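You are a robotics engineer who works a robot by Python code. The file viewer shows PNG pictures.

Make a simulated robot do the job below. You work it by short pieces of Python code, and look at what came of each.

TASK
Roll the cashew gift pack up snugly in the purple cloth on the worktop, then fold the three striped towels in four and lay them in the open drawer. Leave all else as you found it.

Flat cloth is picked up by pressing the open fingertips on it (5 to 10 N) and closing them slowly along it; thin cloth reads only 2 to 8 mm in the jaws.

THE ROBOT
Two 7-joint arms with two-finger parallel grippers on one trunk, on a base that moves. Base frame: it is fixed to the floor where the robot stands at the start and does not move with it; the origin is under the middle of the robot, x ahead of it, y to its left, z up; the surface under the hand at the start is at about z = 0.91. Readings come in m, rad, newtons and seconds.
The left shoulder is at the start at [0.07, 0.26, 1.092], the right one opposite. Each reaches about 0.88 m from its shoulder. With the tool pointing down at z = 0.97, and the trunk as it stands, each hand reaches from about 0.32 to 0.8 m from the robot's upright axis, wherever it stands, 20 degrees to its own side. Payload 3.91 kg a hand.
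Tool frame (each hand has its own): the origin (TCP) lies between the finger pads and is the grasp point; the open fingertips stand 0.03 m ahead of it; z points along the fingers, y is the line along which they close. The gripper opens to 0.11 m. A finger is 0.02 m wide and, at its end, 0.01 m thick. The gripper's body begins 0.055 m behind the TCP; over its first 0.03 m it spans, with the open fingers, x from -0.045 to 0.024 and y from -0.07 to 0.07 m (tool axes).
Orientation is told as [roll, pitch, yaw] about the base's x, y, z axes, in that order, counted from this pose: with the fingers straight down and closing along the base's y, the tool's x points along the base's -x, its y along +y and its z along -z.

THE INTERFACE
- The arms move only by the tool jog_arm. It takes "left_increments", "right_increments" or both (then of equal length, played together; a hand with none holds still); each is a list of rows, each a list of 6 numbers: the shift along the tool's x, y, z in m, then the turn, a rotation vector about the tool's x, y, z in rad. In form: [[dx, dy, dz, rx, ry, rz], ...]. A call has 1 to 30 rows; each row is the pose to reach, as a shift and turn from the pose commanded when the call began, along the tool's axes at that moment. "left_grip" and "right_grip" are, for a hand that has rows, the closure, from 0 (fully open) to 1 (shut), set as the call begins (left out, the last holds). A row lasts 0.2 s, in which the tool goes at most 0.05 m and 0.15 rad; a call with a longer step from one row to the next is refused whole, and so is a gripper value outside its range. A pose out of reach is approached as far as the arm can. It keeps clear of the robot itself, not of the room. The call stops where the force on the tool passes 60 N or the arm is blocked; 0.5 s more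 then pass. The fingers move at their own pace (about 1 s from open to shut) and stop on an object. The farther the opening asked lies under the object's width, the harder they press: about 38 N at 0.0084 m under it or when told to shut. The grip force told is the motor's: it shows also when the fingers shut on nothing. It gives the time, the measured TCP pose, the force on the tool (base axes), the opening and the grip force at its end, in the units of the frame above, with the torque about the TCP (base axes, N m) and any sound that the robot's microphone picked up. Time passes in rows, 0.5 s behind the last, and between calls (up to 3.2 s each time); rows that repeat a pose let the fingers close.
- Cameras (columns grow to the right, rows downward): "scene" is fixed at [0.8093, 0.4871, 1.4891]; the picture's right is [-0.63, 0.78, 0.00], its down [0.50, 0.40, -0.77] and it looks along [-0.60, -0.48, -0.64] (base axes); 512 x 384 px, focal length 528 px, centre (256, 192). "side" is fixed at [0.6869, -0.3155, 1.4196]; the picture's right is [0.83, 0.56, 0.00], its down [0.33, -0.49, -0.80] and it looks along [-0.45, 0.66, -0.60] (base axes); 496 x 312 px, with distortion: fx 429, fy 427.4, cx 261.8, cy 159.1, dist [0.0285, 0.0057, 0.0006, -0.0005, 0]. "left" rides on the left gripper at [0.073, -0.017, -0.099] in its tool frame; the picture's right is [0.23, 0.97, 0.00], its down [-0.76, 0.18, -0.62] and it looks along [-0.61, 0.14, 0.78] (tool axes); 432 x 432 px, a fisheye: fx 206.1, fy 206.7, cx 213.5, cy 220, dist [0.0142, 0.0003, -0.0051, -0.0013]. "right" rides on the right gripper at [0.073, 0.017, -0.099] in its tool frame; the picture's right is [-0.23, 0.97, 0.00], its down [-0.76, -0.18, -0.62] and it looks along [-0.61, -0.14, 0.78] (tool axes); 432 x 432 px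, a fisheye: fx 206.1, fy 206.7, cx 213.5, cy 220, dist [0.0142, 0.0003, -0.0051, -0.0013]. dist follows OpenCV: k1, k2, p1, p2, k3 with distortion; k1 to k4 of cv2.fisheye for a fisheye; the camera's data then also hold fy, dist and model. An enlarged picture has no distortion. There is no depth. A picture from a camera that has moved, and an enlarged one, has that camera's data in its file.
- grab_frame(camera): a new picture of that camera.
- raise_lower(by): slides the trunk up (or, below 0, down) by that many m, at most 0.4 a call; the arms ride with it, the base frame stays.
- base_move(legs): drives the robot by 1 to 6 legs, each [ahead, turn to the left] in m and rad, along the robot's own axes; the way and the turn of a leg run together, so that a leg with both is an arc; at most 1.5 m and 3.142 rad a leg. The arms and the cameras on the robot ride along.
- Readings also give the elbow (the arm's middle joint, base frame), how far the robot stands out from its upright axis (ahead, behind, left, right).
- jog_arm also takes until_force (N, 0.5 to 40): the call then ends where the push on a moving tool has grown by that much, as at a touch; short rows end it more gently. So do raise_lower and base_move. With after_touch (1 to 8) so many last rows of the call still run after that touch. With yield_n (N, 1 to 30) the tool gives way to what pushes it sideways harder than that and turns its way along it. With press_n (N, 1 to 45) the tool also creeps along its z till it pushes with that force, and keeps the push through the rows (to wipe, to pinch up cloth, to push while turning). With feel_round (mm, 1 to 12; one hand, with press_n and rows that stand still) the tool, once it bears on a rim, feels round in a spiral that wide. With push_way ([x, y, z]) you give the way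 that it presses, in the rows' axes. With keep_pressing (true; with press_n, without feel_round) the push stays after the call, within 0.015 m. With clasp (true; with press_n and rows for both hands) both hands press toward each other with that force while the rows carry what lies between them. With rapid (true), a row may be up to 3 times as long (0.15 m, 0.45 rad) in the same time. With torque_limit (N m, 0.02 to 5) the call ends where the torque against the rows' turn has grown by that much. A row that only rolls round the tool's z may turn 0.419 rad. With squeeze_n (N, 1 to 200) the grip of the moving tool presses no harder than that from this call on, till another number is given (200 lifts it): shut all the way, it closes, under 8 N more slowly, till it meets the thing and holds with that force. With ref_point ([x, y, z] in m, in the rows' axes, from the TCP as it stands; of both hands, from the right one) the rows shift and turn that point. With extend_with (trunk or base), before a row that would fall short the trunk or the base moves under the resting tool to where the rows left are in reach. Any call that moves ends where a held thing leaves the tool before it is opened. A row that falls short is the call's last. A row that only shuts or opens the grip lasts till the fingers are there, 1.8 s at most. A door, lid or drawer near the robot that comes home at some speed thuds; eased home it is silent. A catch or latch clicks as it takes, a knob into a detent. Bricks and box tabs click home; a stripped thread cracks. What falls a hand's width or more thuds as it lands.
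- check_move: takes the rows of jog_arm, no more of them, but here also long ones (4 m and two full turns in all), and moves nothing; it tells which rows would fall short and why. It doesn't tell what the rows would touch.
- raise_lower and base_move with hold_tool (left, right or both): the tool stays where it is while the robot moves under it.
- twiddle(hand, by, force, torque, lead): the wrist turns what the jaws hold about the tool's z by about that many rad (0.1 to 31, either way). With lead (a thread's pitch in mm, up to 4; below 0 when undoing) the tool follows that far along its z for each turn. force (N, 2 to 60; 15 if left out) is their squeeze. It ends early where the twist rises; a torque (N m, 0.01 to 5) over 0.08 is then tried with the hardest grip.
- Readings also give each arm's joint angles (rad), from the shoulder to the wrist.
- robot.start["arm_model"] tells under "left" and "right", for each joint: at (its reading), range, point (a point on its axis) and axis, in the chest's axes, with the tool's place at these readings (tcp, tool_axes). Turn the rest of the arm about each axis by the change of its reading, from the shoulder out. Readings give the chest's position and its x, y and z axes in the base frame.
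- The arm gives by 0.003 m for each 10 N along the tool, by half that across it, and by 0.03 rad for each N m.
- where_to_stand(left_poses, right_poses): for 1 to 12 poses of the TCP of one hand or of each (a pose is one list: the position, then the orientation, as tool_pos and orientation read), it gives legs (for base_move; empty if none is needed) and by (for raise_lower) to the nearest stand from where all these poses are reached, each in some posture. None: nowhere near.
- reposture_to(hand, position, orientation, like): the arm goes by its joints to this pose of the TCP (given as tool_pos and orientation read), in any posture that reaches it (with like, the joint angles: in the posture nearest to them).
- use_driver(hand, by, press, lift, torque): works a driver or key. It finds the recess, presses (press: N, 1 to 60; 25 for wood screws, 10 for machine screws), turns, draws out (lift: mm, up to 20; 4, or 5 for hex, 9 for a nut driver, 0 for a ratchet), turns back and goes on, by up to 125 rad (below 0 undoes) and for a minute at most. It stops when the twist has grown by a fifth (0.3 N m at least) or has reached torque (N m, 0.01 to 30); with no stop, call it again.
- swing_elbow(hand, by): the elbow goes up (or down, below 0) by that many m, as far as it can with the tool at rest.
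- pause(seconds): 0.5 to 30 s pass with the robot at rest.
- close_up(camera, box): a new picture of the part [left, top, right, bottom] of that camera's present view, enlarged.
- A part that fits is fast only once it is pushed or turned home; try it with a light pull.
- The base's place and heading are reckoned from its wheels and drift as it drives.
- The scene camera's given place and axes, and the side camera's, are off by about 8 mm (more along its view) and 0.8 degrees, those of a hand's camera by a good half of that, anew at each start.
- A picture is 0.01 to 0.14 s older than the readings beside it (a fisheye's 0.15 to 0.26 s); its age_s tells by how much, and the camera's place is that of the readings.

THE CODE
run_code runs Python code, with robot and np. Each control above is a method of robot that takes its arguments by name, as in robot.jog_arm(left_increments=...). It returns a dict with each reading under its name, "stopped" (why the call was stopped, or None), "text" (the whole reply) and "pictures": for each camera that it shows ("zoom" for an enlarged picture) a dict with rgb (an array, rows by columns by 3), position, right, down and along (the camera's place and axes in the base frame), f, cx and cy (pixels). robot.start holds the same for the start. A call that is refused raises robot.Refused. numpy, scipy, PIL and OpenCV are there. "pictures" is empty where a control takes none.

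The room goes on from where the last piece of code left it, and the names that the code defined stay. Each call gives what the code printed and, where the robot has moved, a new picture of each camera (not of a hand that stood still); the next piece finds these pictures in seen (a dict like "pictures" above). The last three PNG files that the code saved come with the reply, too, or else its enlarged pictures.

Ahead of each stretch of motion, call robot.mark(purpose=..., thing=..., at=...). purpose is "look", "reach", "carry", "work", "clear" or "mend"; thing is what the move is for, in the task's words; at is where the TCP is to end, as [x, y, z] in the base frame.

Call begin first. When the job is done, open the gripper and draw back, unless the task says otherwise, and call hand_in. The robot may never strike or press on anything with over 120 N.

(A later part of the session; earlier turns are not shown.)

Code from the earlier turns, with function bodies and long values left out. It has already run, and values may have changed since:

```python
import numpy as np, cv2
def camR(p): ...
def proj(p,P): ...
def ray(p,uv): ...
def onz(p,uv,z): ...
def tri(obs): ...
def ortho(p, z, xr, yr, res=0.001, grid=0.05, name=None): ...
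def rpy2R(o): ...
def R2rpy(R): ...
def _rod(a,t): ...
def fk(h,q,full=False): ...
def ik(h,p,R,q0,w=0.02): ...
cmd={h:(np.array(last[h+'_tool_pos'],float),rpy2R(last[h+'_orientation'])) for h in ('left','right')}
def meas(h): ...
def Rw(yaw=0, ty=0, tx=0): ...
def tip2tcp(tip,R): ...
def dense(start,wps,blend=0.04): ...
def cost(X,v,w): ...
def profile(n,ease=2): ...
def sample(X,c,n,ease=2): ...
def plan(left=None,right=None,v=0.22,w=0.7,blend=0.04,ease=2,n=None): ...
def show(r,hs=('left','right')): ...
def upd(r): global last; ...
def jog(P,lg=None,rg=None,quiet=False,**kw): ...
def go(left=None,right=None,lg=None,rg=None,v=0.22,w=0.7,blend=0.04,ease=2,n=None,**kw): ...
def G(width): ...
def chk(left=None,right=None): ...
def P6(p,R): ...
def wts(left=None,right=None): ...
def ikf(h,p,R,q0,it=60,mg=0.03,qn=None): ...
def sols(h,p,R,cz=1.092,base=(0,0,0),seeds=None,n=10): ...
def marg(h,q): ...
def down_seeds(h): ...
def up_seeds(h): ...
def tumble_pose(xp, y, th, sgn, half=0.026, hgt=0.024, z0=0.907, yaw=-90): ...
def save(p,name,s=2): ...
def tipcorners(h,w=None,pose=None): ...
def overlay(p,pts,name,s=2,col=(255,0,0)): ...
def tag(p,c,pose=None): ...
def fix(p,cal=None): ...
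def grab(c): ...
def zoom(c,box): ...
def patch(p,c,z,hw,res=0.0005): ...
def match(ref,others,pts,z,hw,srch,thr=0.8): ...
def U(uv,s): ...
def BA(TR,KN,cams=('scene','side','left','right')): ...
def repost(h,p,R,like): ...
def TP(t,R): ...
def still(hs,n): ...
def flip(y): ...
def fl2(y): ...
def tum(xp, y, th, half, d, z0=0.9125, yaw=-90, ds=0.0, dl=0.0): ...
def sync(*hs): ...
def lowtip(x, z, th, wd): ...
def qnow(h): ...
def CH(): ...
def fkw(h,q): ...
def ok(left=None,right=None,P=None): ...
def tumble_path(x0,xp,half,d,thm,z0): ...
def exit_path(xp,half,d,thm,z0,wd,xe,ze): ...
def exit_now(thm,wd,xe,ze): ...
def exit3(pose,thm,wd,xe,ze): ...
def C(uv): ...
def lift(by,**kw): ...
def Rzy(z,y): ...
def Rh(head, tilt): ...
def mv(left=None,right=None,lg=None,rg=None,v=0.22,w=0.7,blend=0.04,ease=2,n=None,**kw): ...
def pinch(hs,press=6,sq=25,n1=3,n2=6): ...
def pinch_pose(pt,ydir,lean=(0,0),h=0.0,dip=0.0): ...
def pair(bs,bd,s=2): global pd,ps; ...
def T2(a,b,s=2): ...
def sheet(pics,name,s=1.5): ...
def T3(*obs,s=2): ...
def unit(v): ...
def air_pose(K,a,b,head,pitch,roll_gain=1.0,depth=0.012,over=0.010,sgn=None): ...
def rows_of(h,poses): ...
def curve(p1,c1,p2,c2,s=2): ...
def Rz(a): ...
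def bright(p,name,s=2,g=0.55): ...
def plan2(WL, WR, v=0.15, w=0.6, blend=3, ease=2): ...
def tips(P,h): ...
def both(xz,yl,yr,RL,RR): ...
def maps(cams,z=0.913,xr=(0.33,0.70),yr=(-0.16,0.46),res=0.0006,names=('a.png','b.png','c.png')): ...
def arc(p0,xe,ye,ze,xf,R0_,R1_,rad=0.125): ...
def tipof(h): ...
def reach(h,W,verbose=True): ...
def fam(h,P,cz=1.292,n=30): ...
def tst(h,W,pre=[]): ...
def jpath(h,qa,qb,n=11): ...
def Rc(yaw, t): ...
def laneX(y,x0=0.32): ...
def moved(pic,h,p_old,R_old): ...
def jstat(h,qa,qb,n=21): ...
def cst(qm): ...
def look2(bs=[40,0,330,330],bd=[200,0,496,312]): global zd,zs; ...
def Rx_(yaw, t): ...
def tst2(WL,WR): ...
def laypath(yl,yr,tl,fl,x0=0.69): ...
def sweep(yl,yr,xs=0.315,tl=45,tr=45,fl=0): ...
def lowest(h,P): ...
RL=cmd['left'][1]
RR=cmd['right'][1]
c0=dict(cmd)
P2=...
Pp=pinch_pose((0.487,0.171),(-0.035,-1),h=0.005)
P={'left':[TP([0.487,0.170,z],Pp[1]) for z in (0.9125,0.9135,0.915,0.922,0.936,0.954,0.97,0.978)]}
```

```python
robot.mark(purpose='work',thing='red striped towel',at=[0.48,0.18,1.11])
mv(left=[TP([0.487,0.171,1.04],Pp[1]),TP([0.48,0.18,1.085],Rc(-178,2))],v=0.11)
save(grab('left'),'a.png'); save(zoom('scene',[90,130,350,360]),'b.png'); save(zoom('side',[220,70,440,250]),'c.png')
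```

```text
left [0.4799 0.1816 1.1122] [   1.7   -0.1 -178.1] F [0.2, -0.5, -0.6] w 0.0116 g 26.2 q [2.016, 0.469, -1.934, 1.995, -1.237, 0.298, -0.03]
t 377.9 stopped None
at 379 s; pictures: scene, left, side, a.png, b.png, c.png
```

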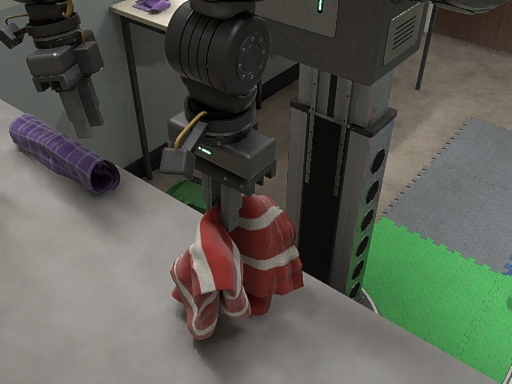

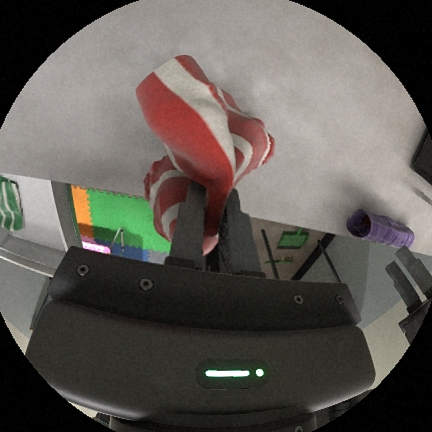

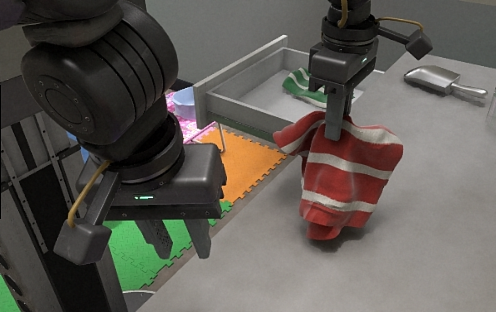

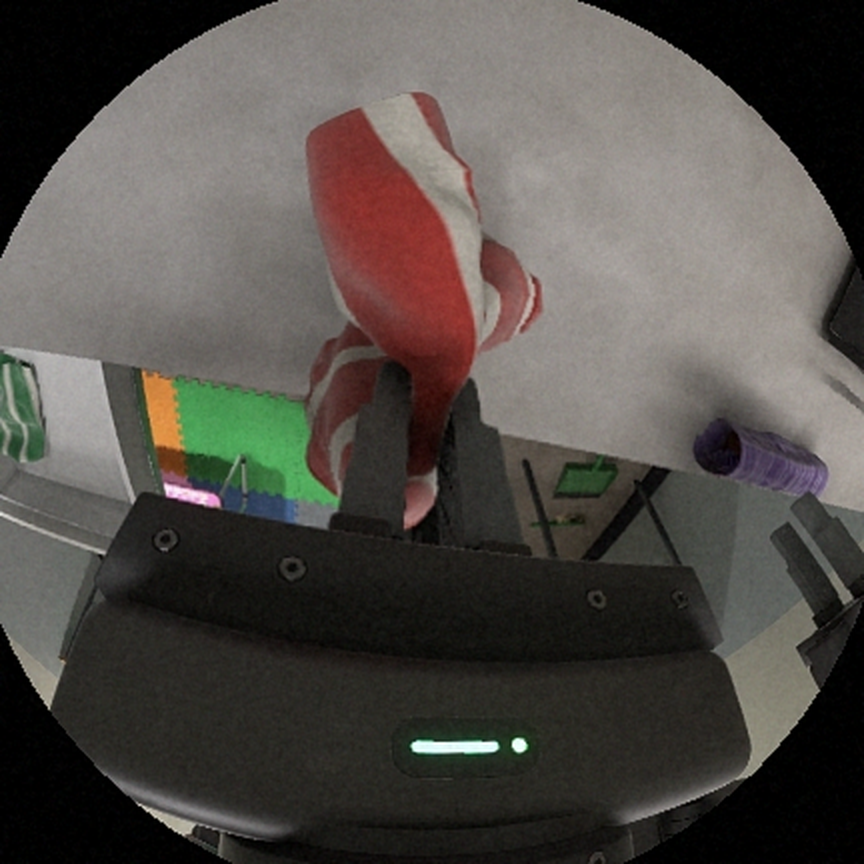

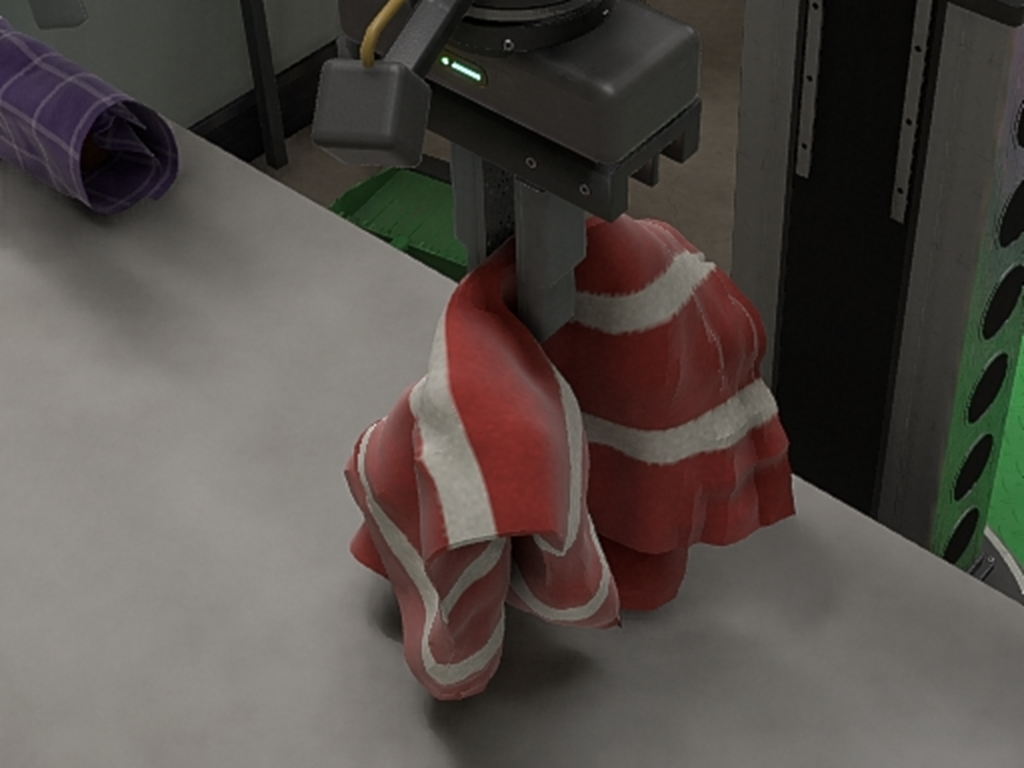

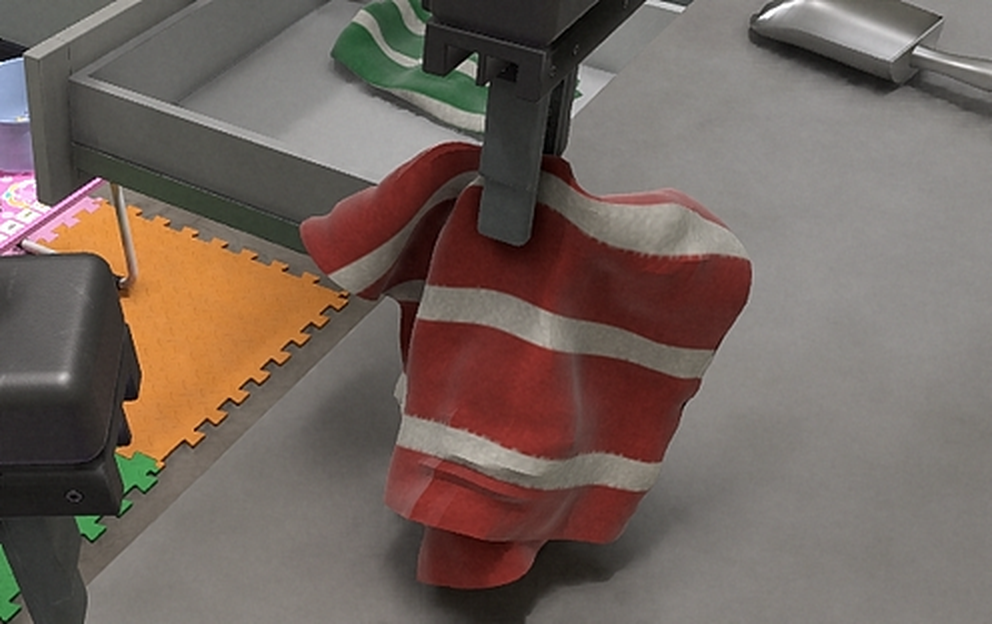

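```python
pr=grab('right'); uv=proj(pr,np.array([0.48,0.18,1.0])); print(uv); bright(pr,'a.png',g=0.7)
zs=zoom('scene',[150,180,320,350]); zd=zoom('side',[260,100,420,250]); bright(zs,'b.png',g=0.55); bright(zd,'c.png',g=0.55)
```

```text
[159.6528 262.3604]
at 381 s; pictures: a.png, b.png, c.png
```

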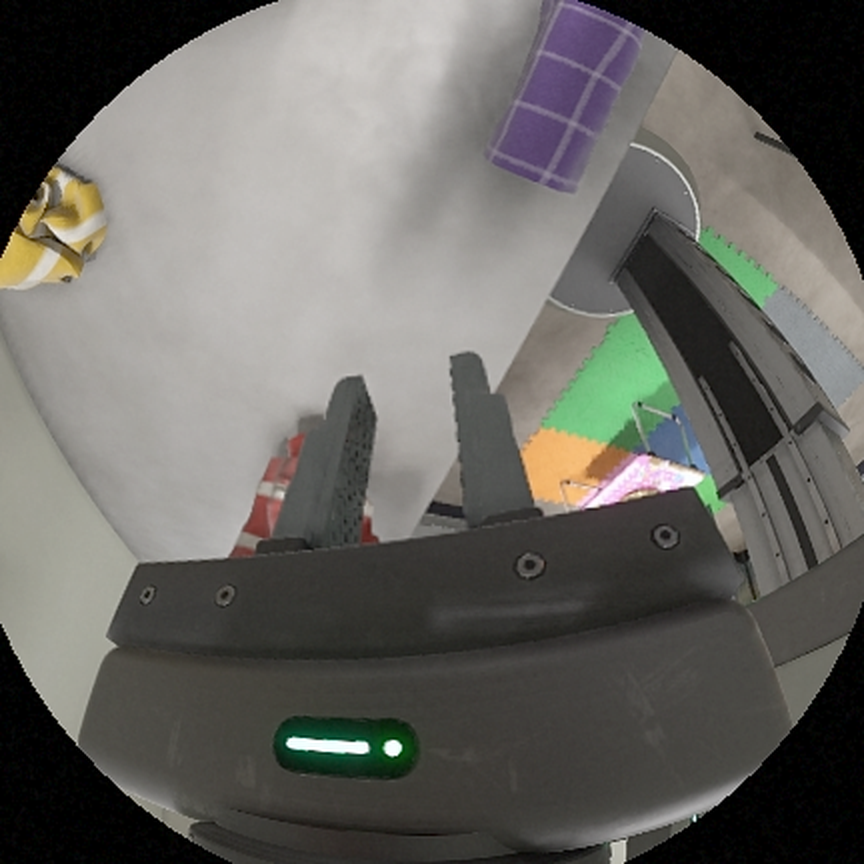

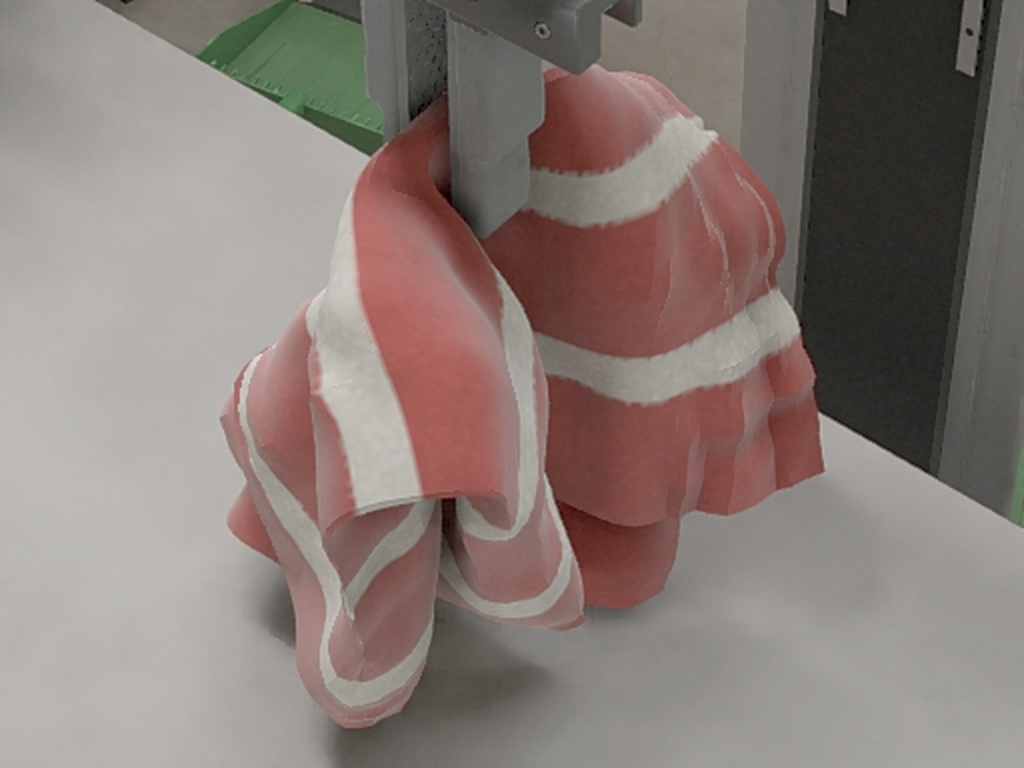

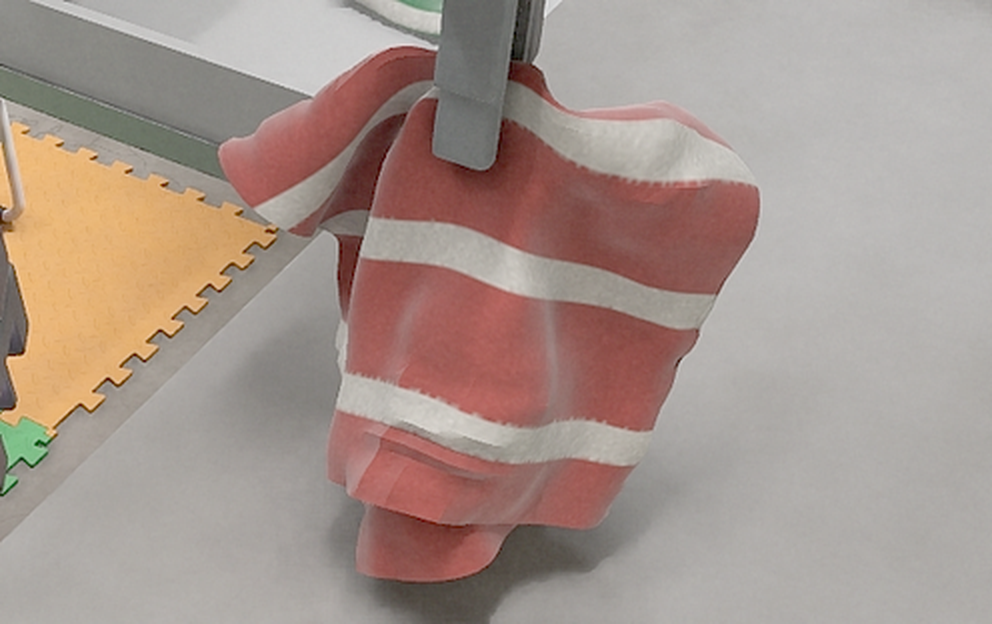

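```python
robot.mark(purpose='mend',thing='red striped towel',at=[0.50,-0.07,1.14])
WL=[TP([0.49,0.175,1.14],Rw(-135,0,-4)),TP([0.50,0.17,1.19],Rw(-90,0,-10))]
WR=[TP([0.47,-0.08,1.10],Rw(-255,0,42)),TP([0.50,-0.03,1.15],Rw(-270,0,72))]
P=plan2(WL,WR,0.12,0.55)
if ok(P=P): jog(P,rg=G(0.06))
bright(zoom('right',[110,70,310,270]),'a.png',g=0.6); bright(zoom('scene',[80,90,330,300]),'b.png',g=0.6)
```

```text
left [0.5003 0.1746 1.2168] [ -0.1  -9.5 -90.1] F [0.4, 0.0, 0.0] w 0.0116 g 25.7 q [2.22, 0.503, -1.937, 1.861, -1.189, 0.564, 1.403]
right [ 0.501  -0.0593  1.159 ] [  0.9 -71.9  89.5] F [0.5, -0.4, 0.3] w 0.0598 g 0.0 q [1.382, 0.787, -1.447, 1.951, -0.429, 0.353, 1.311]
t 385.0 stopped None
at 385 s; pictures: scene, right, left, side, a.png, b.png
```

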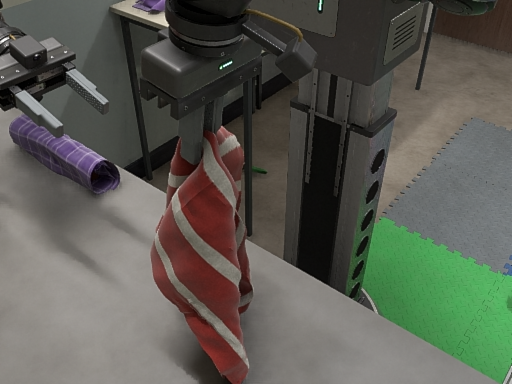

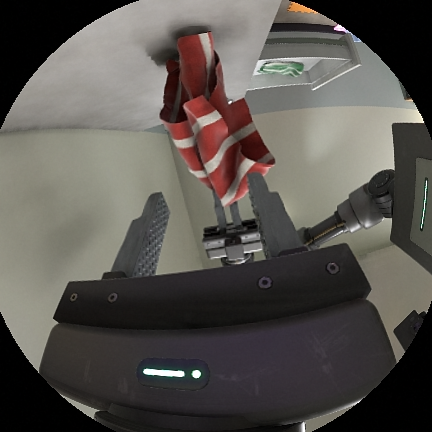

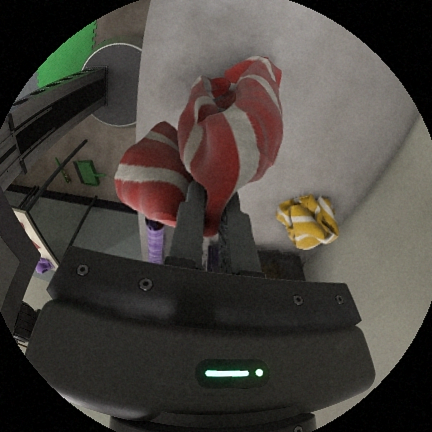

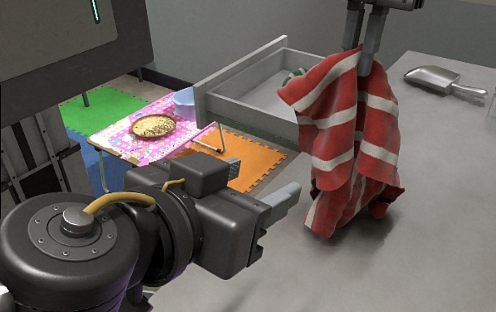

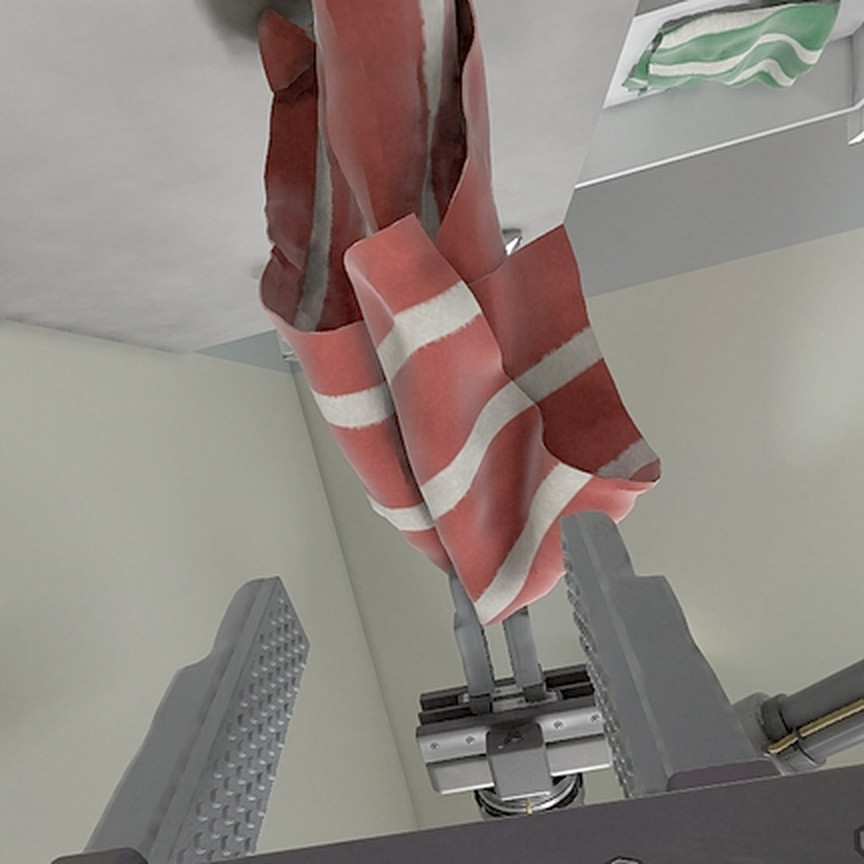

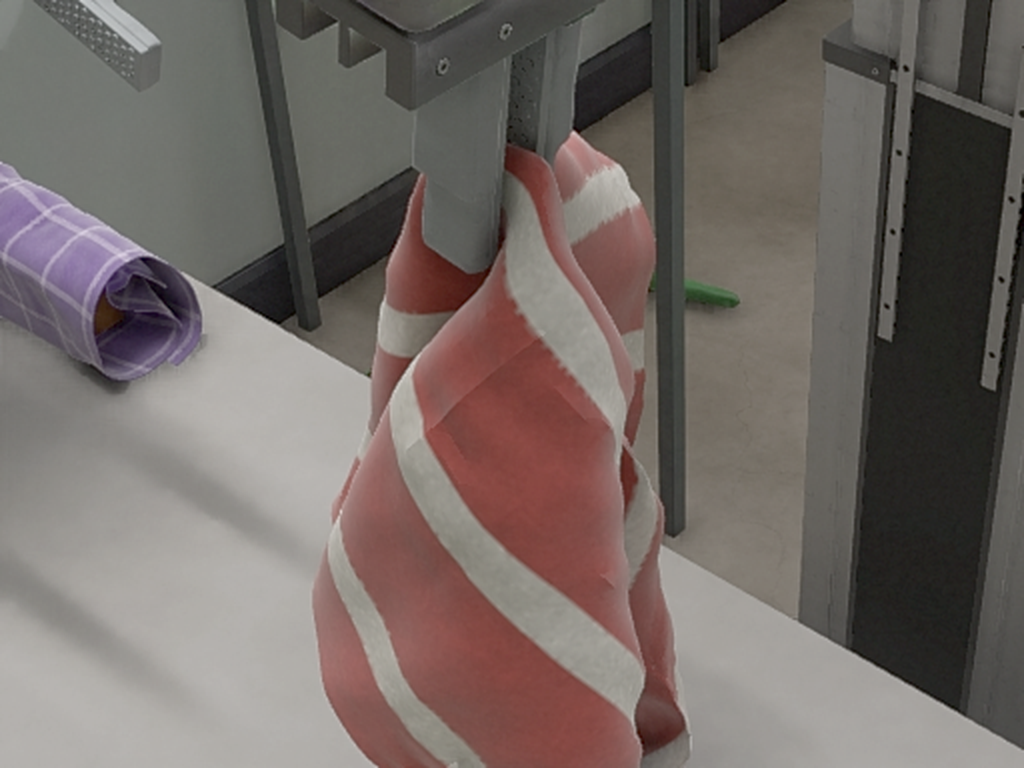

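```python
zr=zoom('right',[170,85,290,205]); zd=zoom('side',[265,60,395,215]); bright(zr,'a.png',g=0.6); bright(zd,'b.png',g=0.6)
```

```text
at 385 s; pictures: a.png, b.png
```

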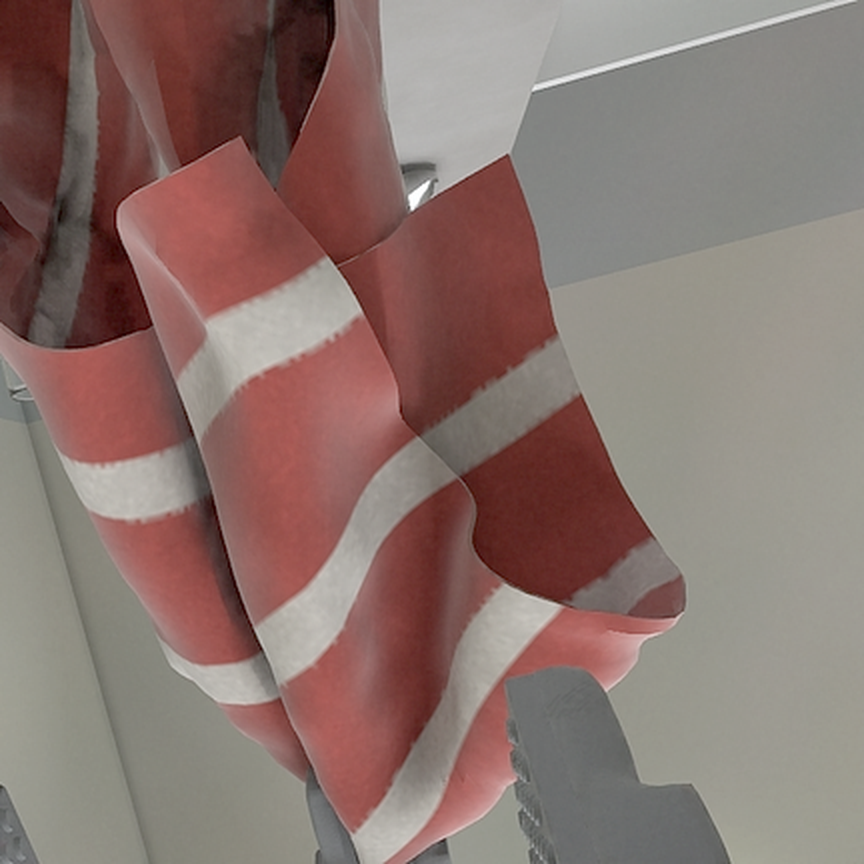

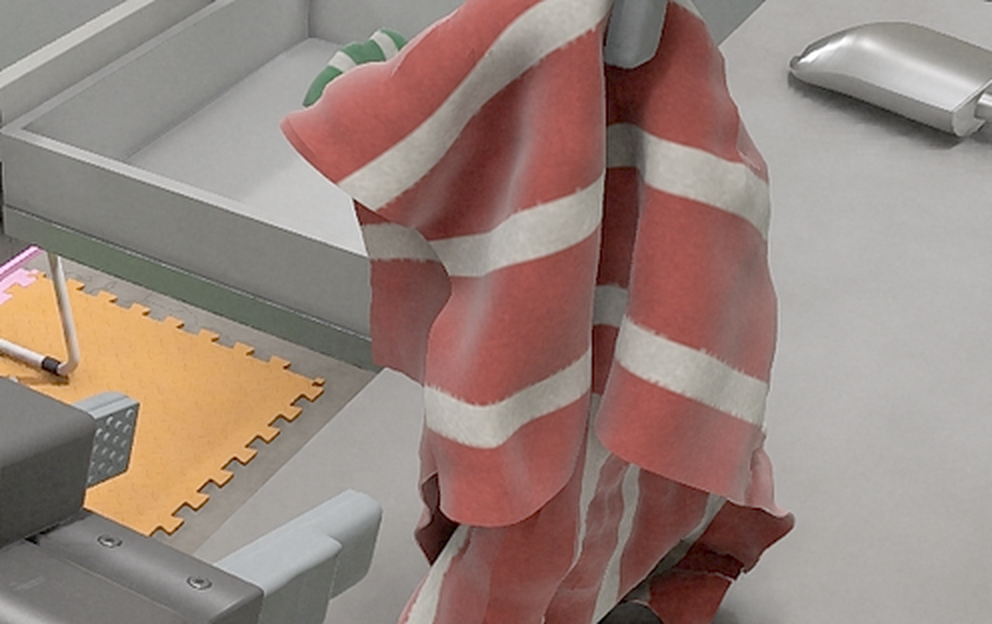

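```python
print('A'); KA=T3((zr,(241,137)),(zd,(441,512))); A1=T3((zr,(329,257)),(zd,(424,425))); 
curve(zr,[(180,168),(125,198),(118,220)],zd,[(441,512),(470,526),(505,525),(540,510),(575,470)])
print('B'); KB=T3((zr,(508,153)),(zd,(374,365))); B1=T3((zr,(556,335)),(zd,(371,260))); B2=curve(zd,[(400,372),(420,384)],zr,[(508,153),(410,212),(375,245),(335,265)])
n=np.cross(B1-KB,B2[-1]-KB); print(unit(n))
```

```text
A
[0.4936 0.1037 1.045 ] [0.0017 0.0017]
[0.4803 0.1134 1.0686] [0.0005 0.0005]
(180, 168) [458. 520.] [0.5048 0.0957 1.0504] 0.0001
(125, 198) [550. 498.] [0.5219 0.1317 1.0437] 0.0
(118, 220) [496. 525.] [0.519  0.0942 1.0563] 0.0
B
[0.4349 0.1593 1.049 ] [0.0011 0.0011]
[0.4288 0.1635 1.0899] [0.0004 0.0004]
(400, 372) [447. 190.] [0.4501 0.1527 1.0549] 0.0001
(420, 384) [396. 226.] [0.4637 0.1423 1.0612] 0.0
[ 0.5112  0.8594 -0.0114]
at 385 s; pictures: none, as the robot has not moved
```

```python
robot.mark(purpose='mend',thing='red striped towel',at=[0.50,0.18,1.42])
P=plan2([TP([0.50,0.17,1.40],Rw(-90,-3,-26))],[TP([0.50,0.02,1.06],Rw(-270,0,74))],0.14,0.6)
if ok(P=P): jog(P,rg=G(0.036))
bright(zoom('right',[110,70,310,270]),'a.png',g=0.6); bright(zoom('scene',[90,130,330,370]),'b.png',g=0.6); bright(zoom('side',[260,50,440,250]),'c.png',g=0.6)
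```

```text
left [0.4991 0.1823 1.4241] [  2.8 -25.5 -90.1] F [0.3, 0.0, 0.3] w 0.0116 g 25.5 q [2.543, 0.517, -1.957, 1.508, -1.241, 1.014, 1.21]
right [ 0.5    -0.0092  1.069 ] [ -0.3 -73.9  90.6] F [0.6, -0.5, 0.4] w 0.0359 g 0.0 q [1.201, 0.649, -1.504, 1.84, -0.333, 0.278, 1.127]
t 387.9 stopped None
at 389 s; pictures: scene, right, left, side, a.png, b.png, c.png
```

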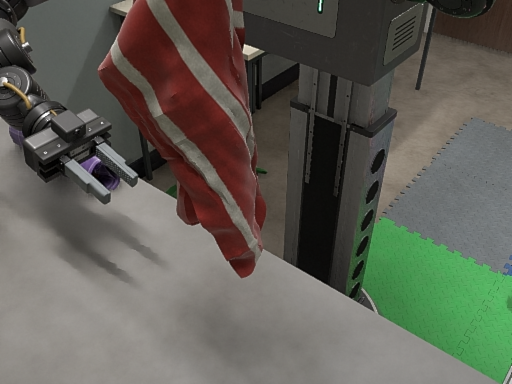

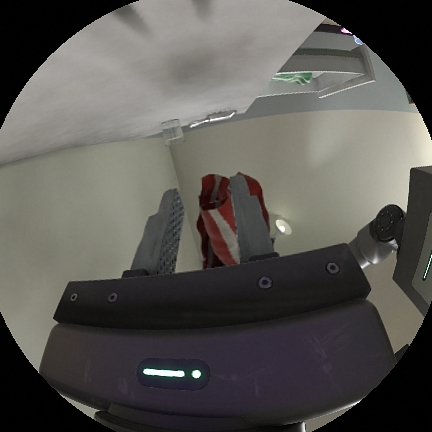

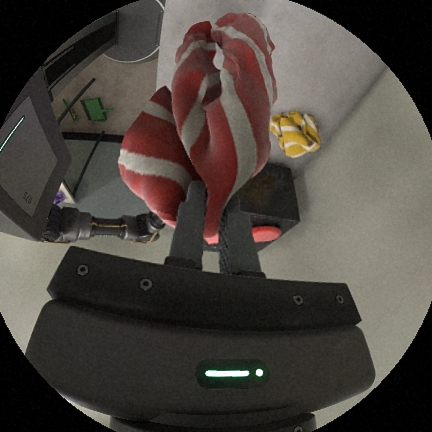

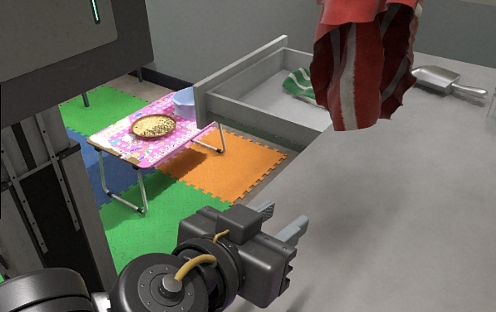

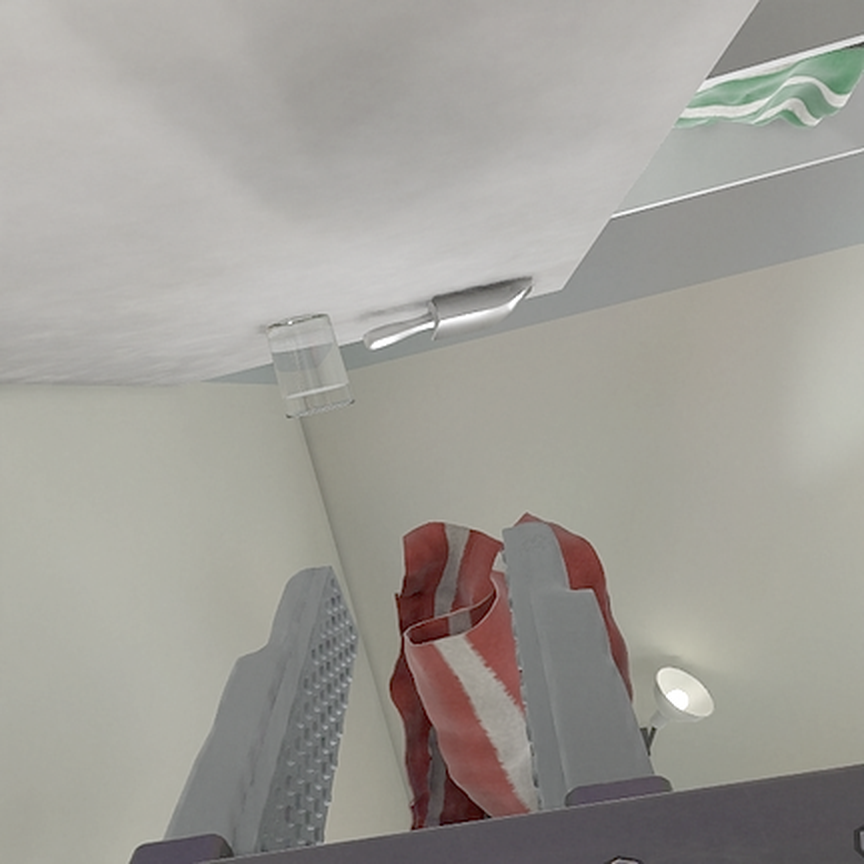

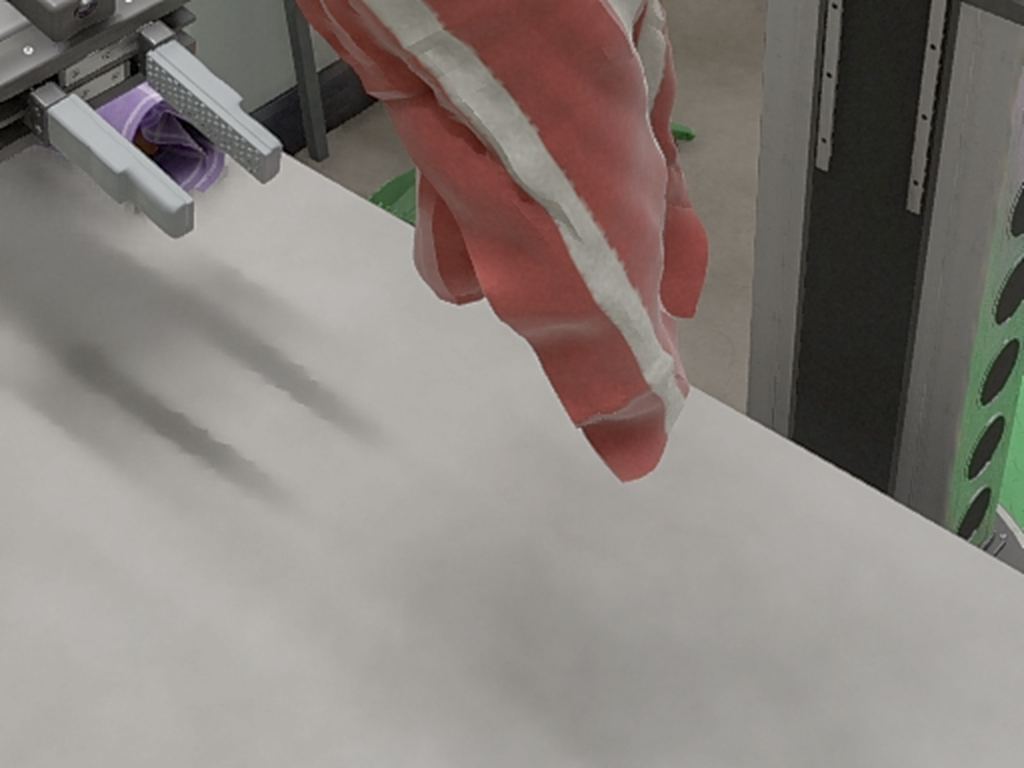

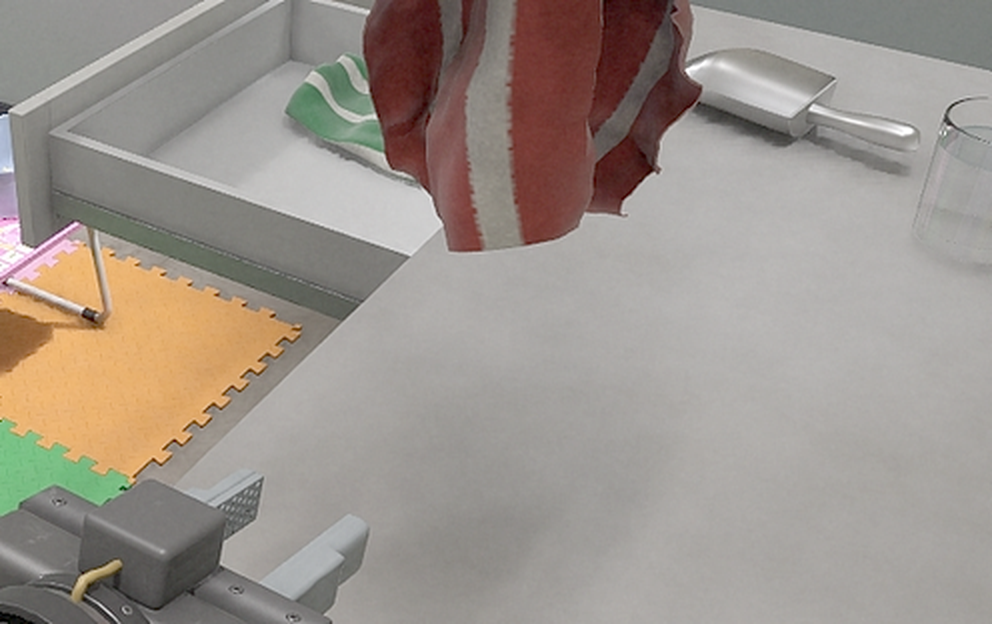

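```python
zs=zoom('scene',[170,170,300,290]); zd=zoom('side',[300,50,430,140]); zr=zoom('right',[185,155,275,245])
bright(zs,'a.png',g=0.6); bright(zd,'b.png',g=0.55); bright(zr,'c.png',g=0.55)
```

```text
at 390 s; pictures: a.png, b.png, c.png
```

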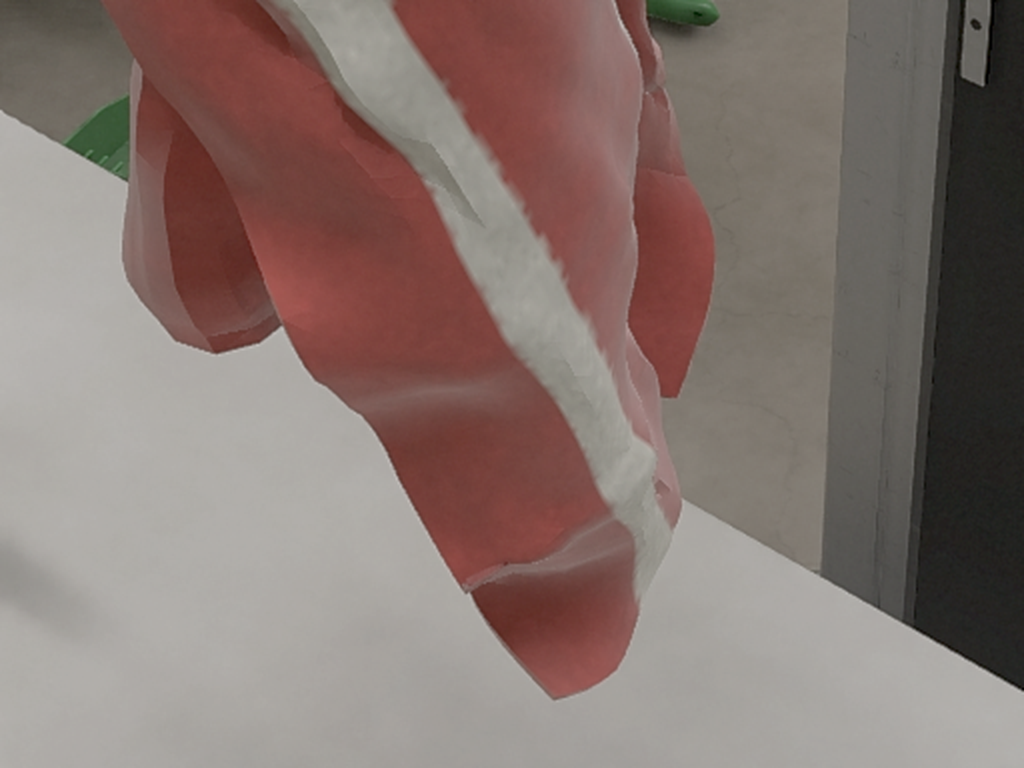

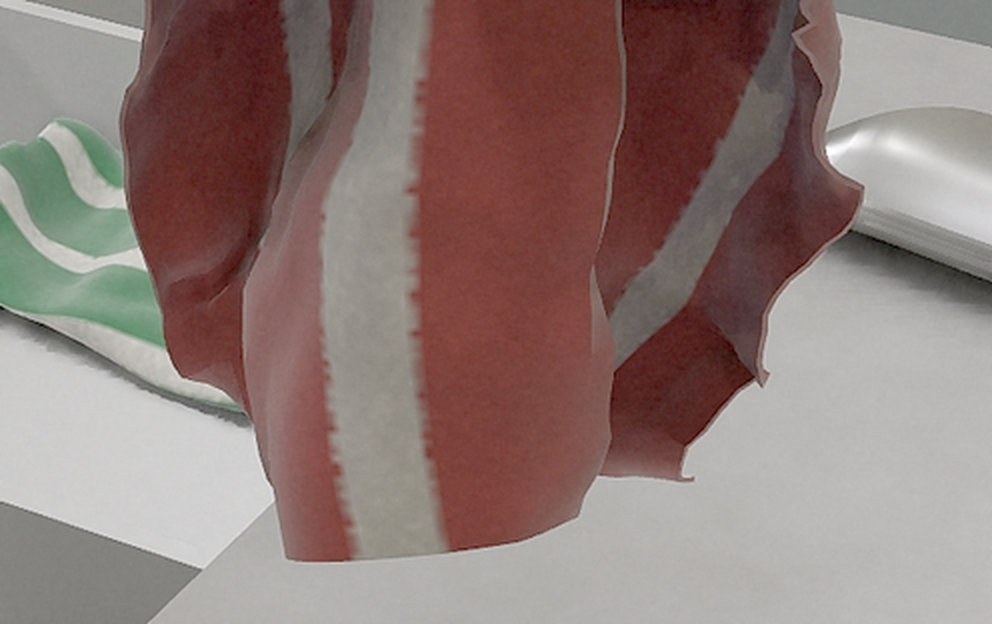

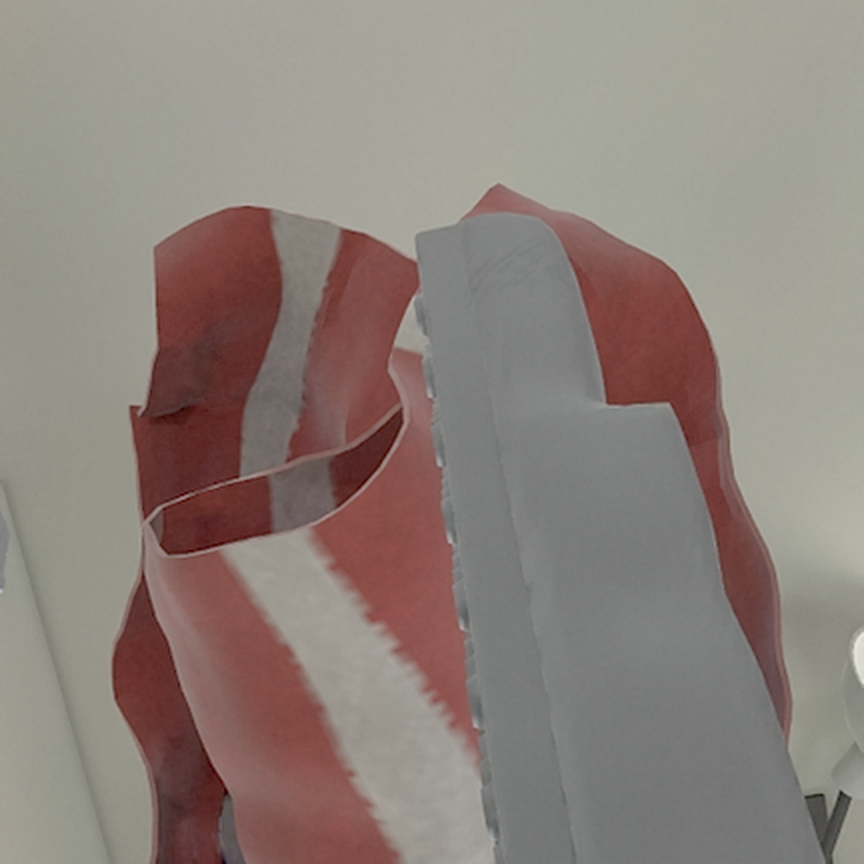

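```python
print('C'); KC=T3((zs,(556,699)),(zd,(693,480)),(zr,(155,247))); C1=T3((zs,(465,591)),(zd,(767,383)),(zr,(131,407))); C2=T3((zs,(640,600)),(zr,(273,210))); C3=T3((zs,(315,378)),(zd,(863,190)))
print(unit(np.cross(C1-KC,C2-KC)))
print('D'); KD=T3((zs,(679,397)),(zr,(499,184))); D1=curve(zs,[(700,340),(715,260),(688,175)],zr,[(499,184),(580,215),(670,265),(715,350),(725,445),(775,570)])
print('pleat'); T3((zd,(578,517)),(zr,(148,520)),(zs,(216,352)))
```

```text
C
[0.5363 0.2577 1.089 ] [0.0006 0.0007 0.0007]
[0.5484 0.2508 1.1194] [0.001  0.0011 0.0013]
[0.5101 0.2529 1.0857] [0.0005 0.0005]
[0.5629 0.2378 1.1708] [0.0024 0.0024]
[ 0.2105 -0.9313 -0.2974]
D
[0.467  0.2277 1.0855] [0.0002 0.0002]
(700, 340) [552. 204.] [0.4581 0.2252 1.0909] 0.0002
(715, 260) [625. 240.] [0.4466 0.2197 1.099 ] 0.0001
(688, 175) [685. 293.] [0.4391 0.2075 1.1076] 0.0
pleat
[0.5358 0.182  1.1199] [0.0012 0.0016 0.0017]
at 390 s; pictures: none, as the robot has not moved
```

```python
robot.mark(purpose='reach',thing='red striped towel',at=[0.57,0.01,1.10])
P=plan2([TP([0.475,0.18,1.40],Rw(-172,-3,-22))],[TP([0.565,0.04,1.085],Rw(-262,0,80))],0.12,0.5)
if ok(P=P): jog(P)
bright(zoom('right',[130,90,290,250]),'a.png',g=0.6); bright(zoom('scene',[90,130,330,370]),'b.png',g=0.6); bright(zoom('side',[280,40,460,240]),'c.png',g=0.6)
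```

```text
resync left 0.0099 0.004
resync right 0.0102 0.009
clock: 394.0
left_tool_pos: [0.4637, 0.1894, 1.4283]
left_orientation: [0.387, 0.0, -2.993]
left_ft_force: [0.6, -0.1, 0.5]
left_torque: [0.06, 0.09, -0.03]
left_width: 0.0117
left_grip_force: 26.5
left_joint angles: [2.688, 0.515, -2.138, 1.634, -1.058, 1.07, -0.105]
left_elbow: [0.235, 0.423, 1.593]
right_tool_pos: [0.5551, 0.0088, 1.0921]
right_orientation: [-0.691, -1.346, 2.281]
right_ft_force: [0.7, -0.4, 0.3]
right_torque: [-0.03, 0.03, 0.1]
right_width: 0.0359
right_grip_force: 0.0
right_joint angles: [1.225, 0.534, -1.494, 1.574, -0.264, 0.471, 0.997]
right_elbow: [0.391, -0.427, 1.18
left [0.4637 0.1894 1.4283] [  22.2    0.  -171.5] F [0.6, -0.1, 0.5] w 0.0117 g 26.5 q [2.688, 0.515, -2.138, 1.634, -1.058, 1.07, -0.105]
right [0.5551 0.0088 1.0921] [-39.6 -77.1 130.7] F [0.7, -0.4, 0.3] w 0.0359 g 0.0 q [1.225, 0.534, -1.494, 1.574, -0.264, 0.471, 0.997]
t 394.0 stopped None
at 395 s; hardest press of base, trunk or arm so far: 42 N; pictures: scene, right, left, side, a.png, b.png, c.png
```

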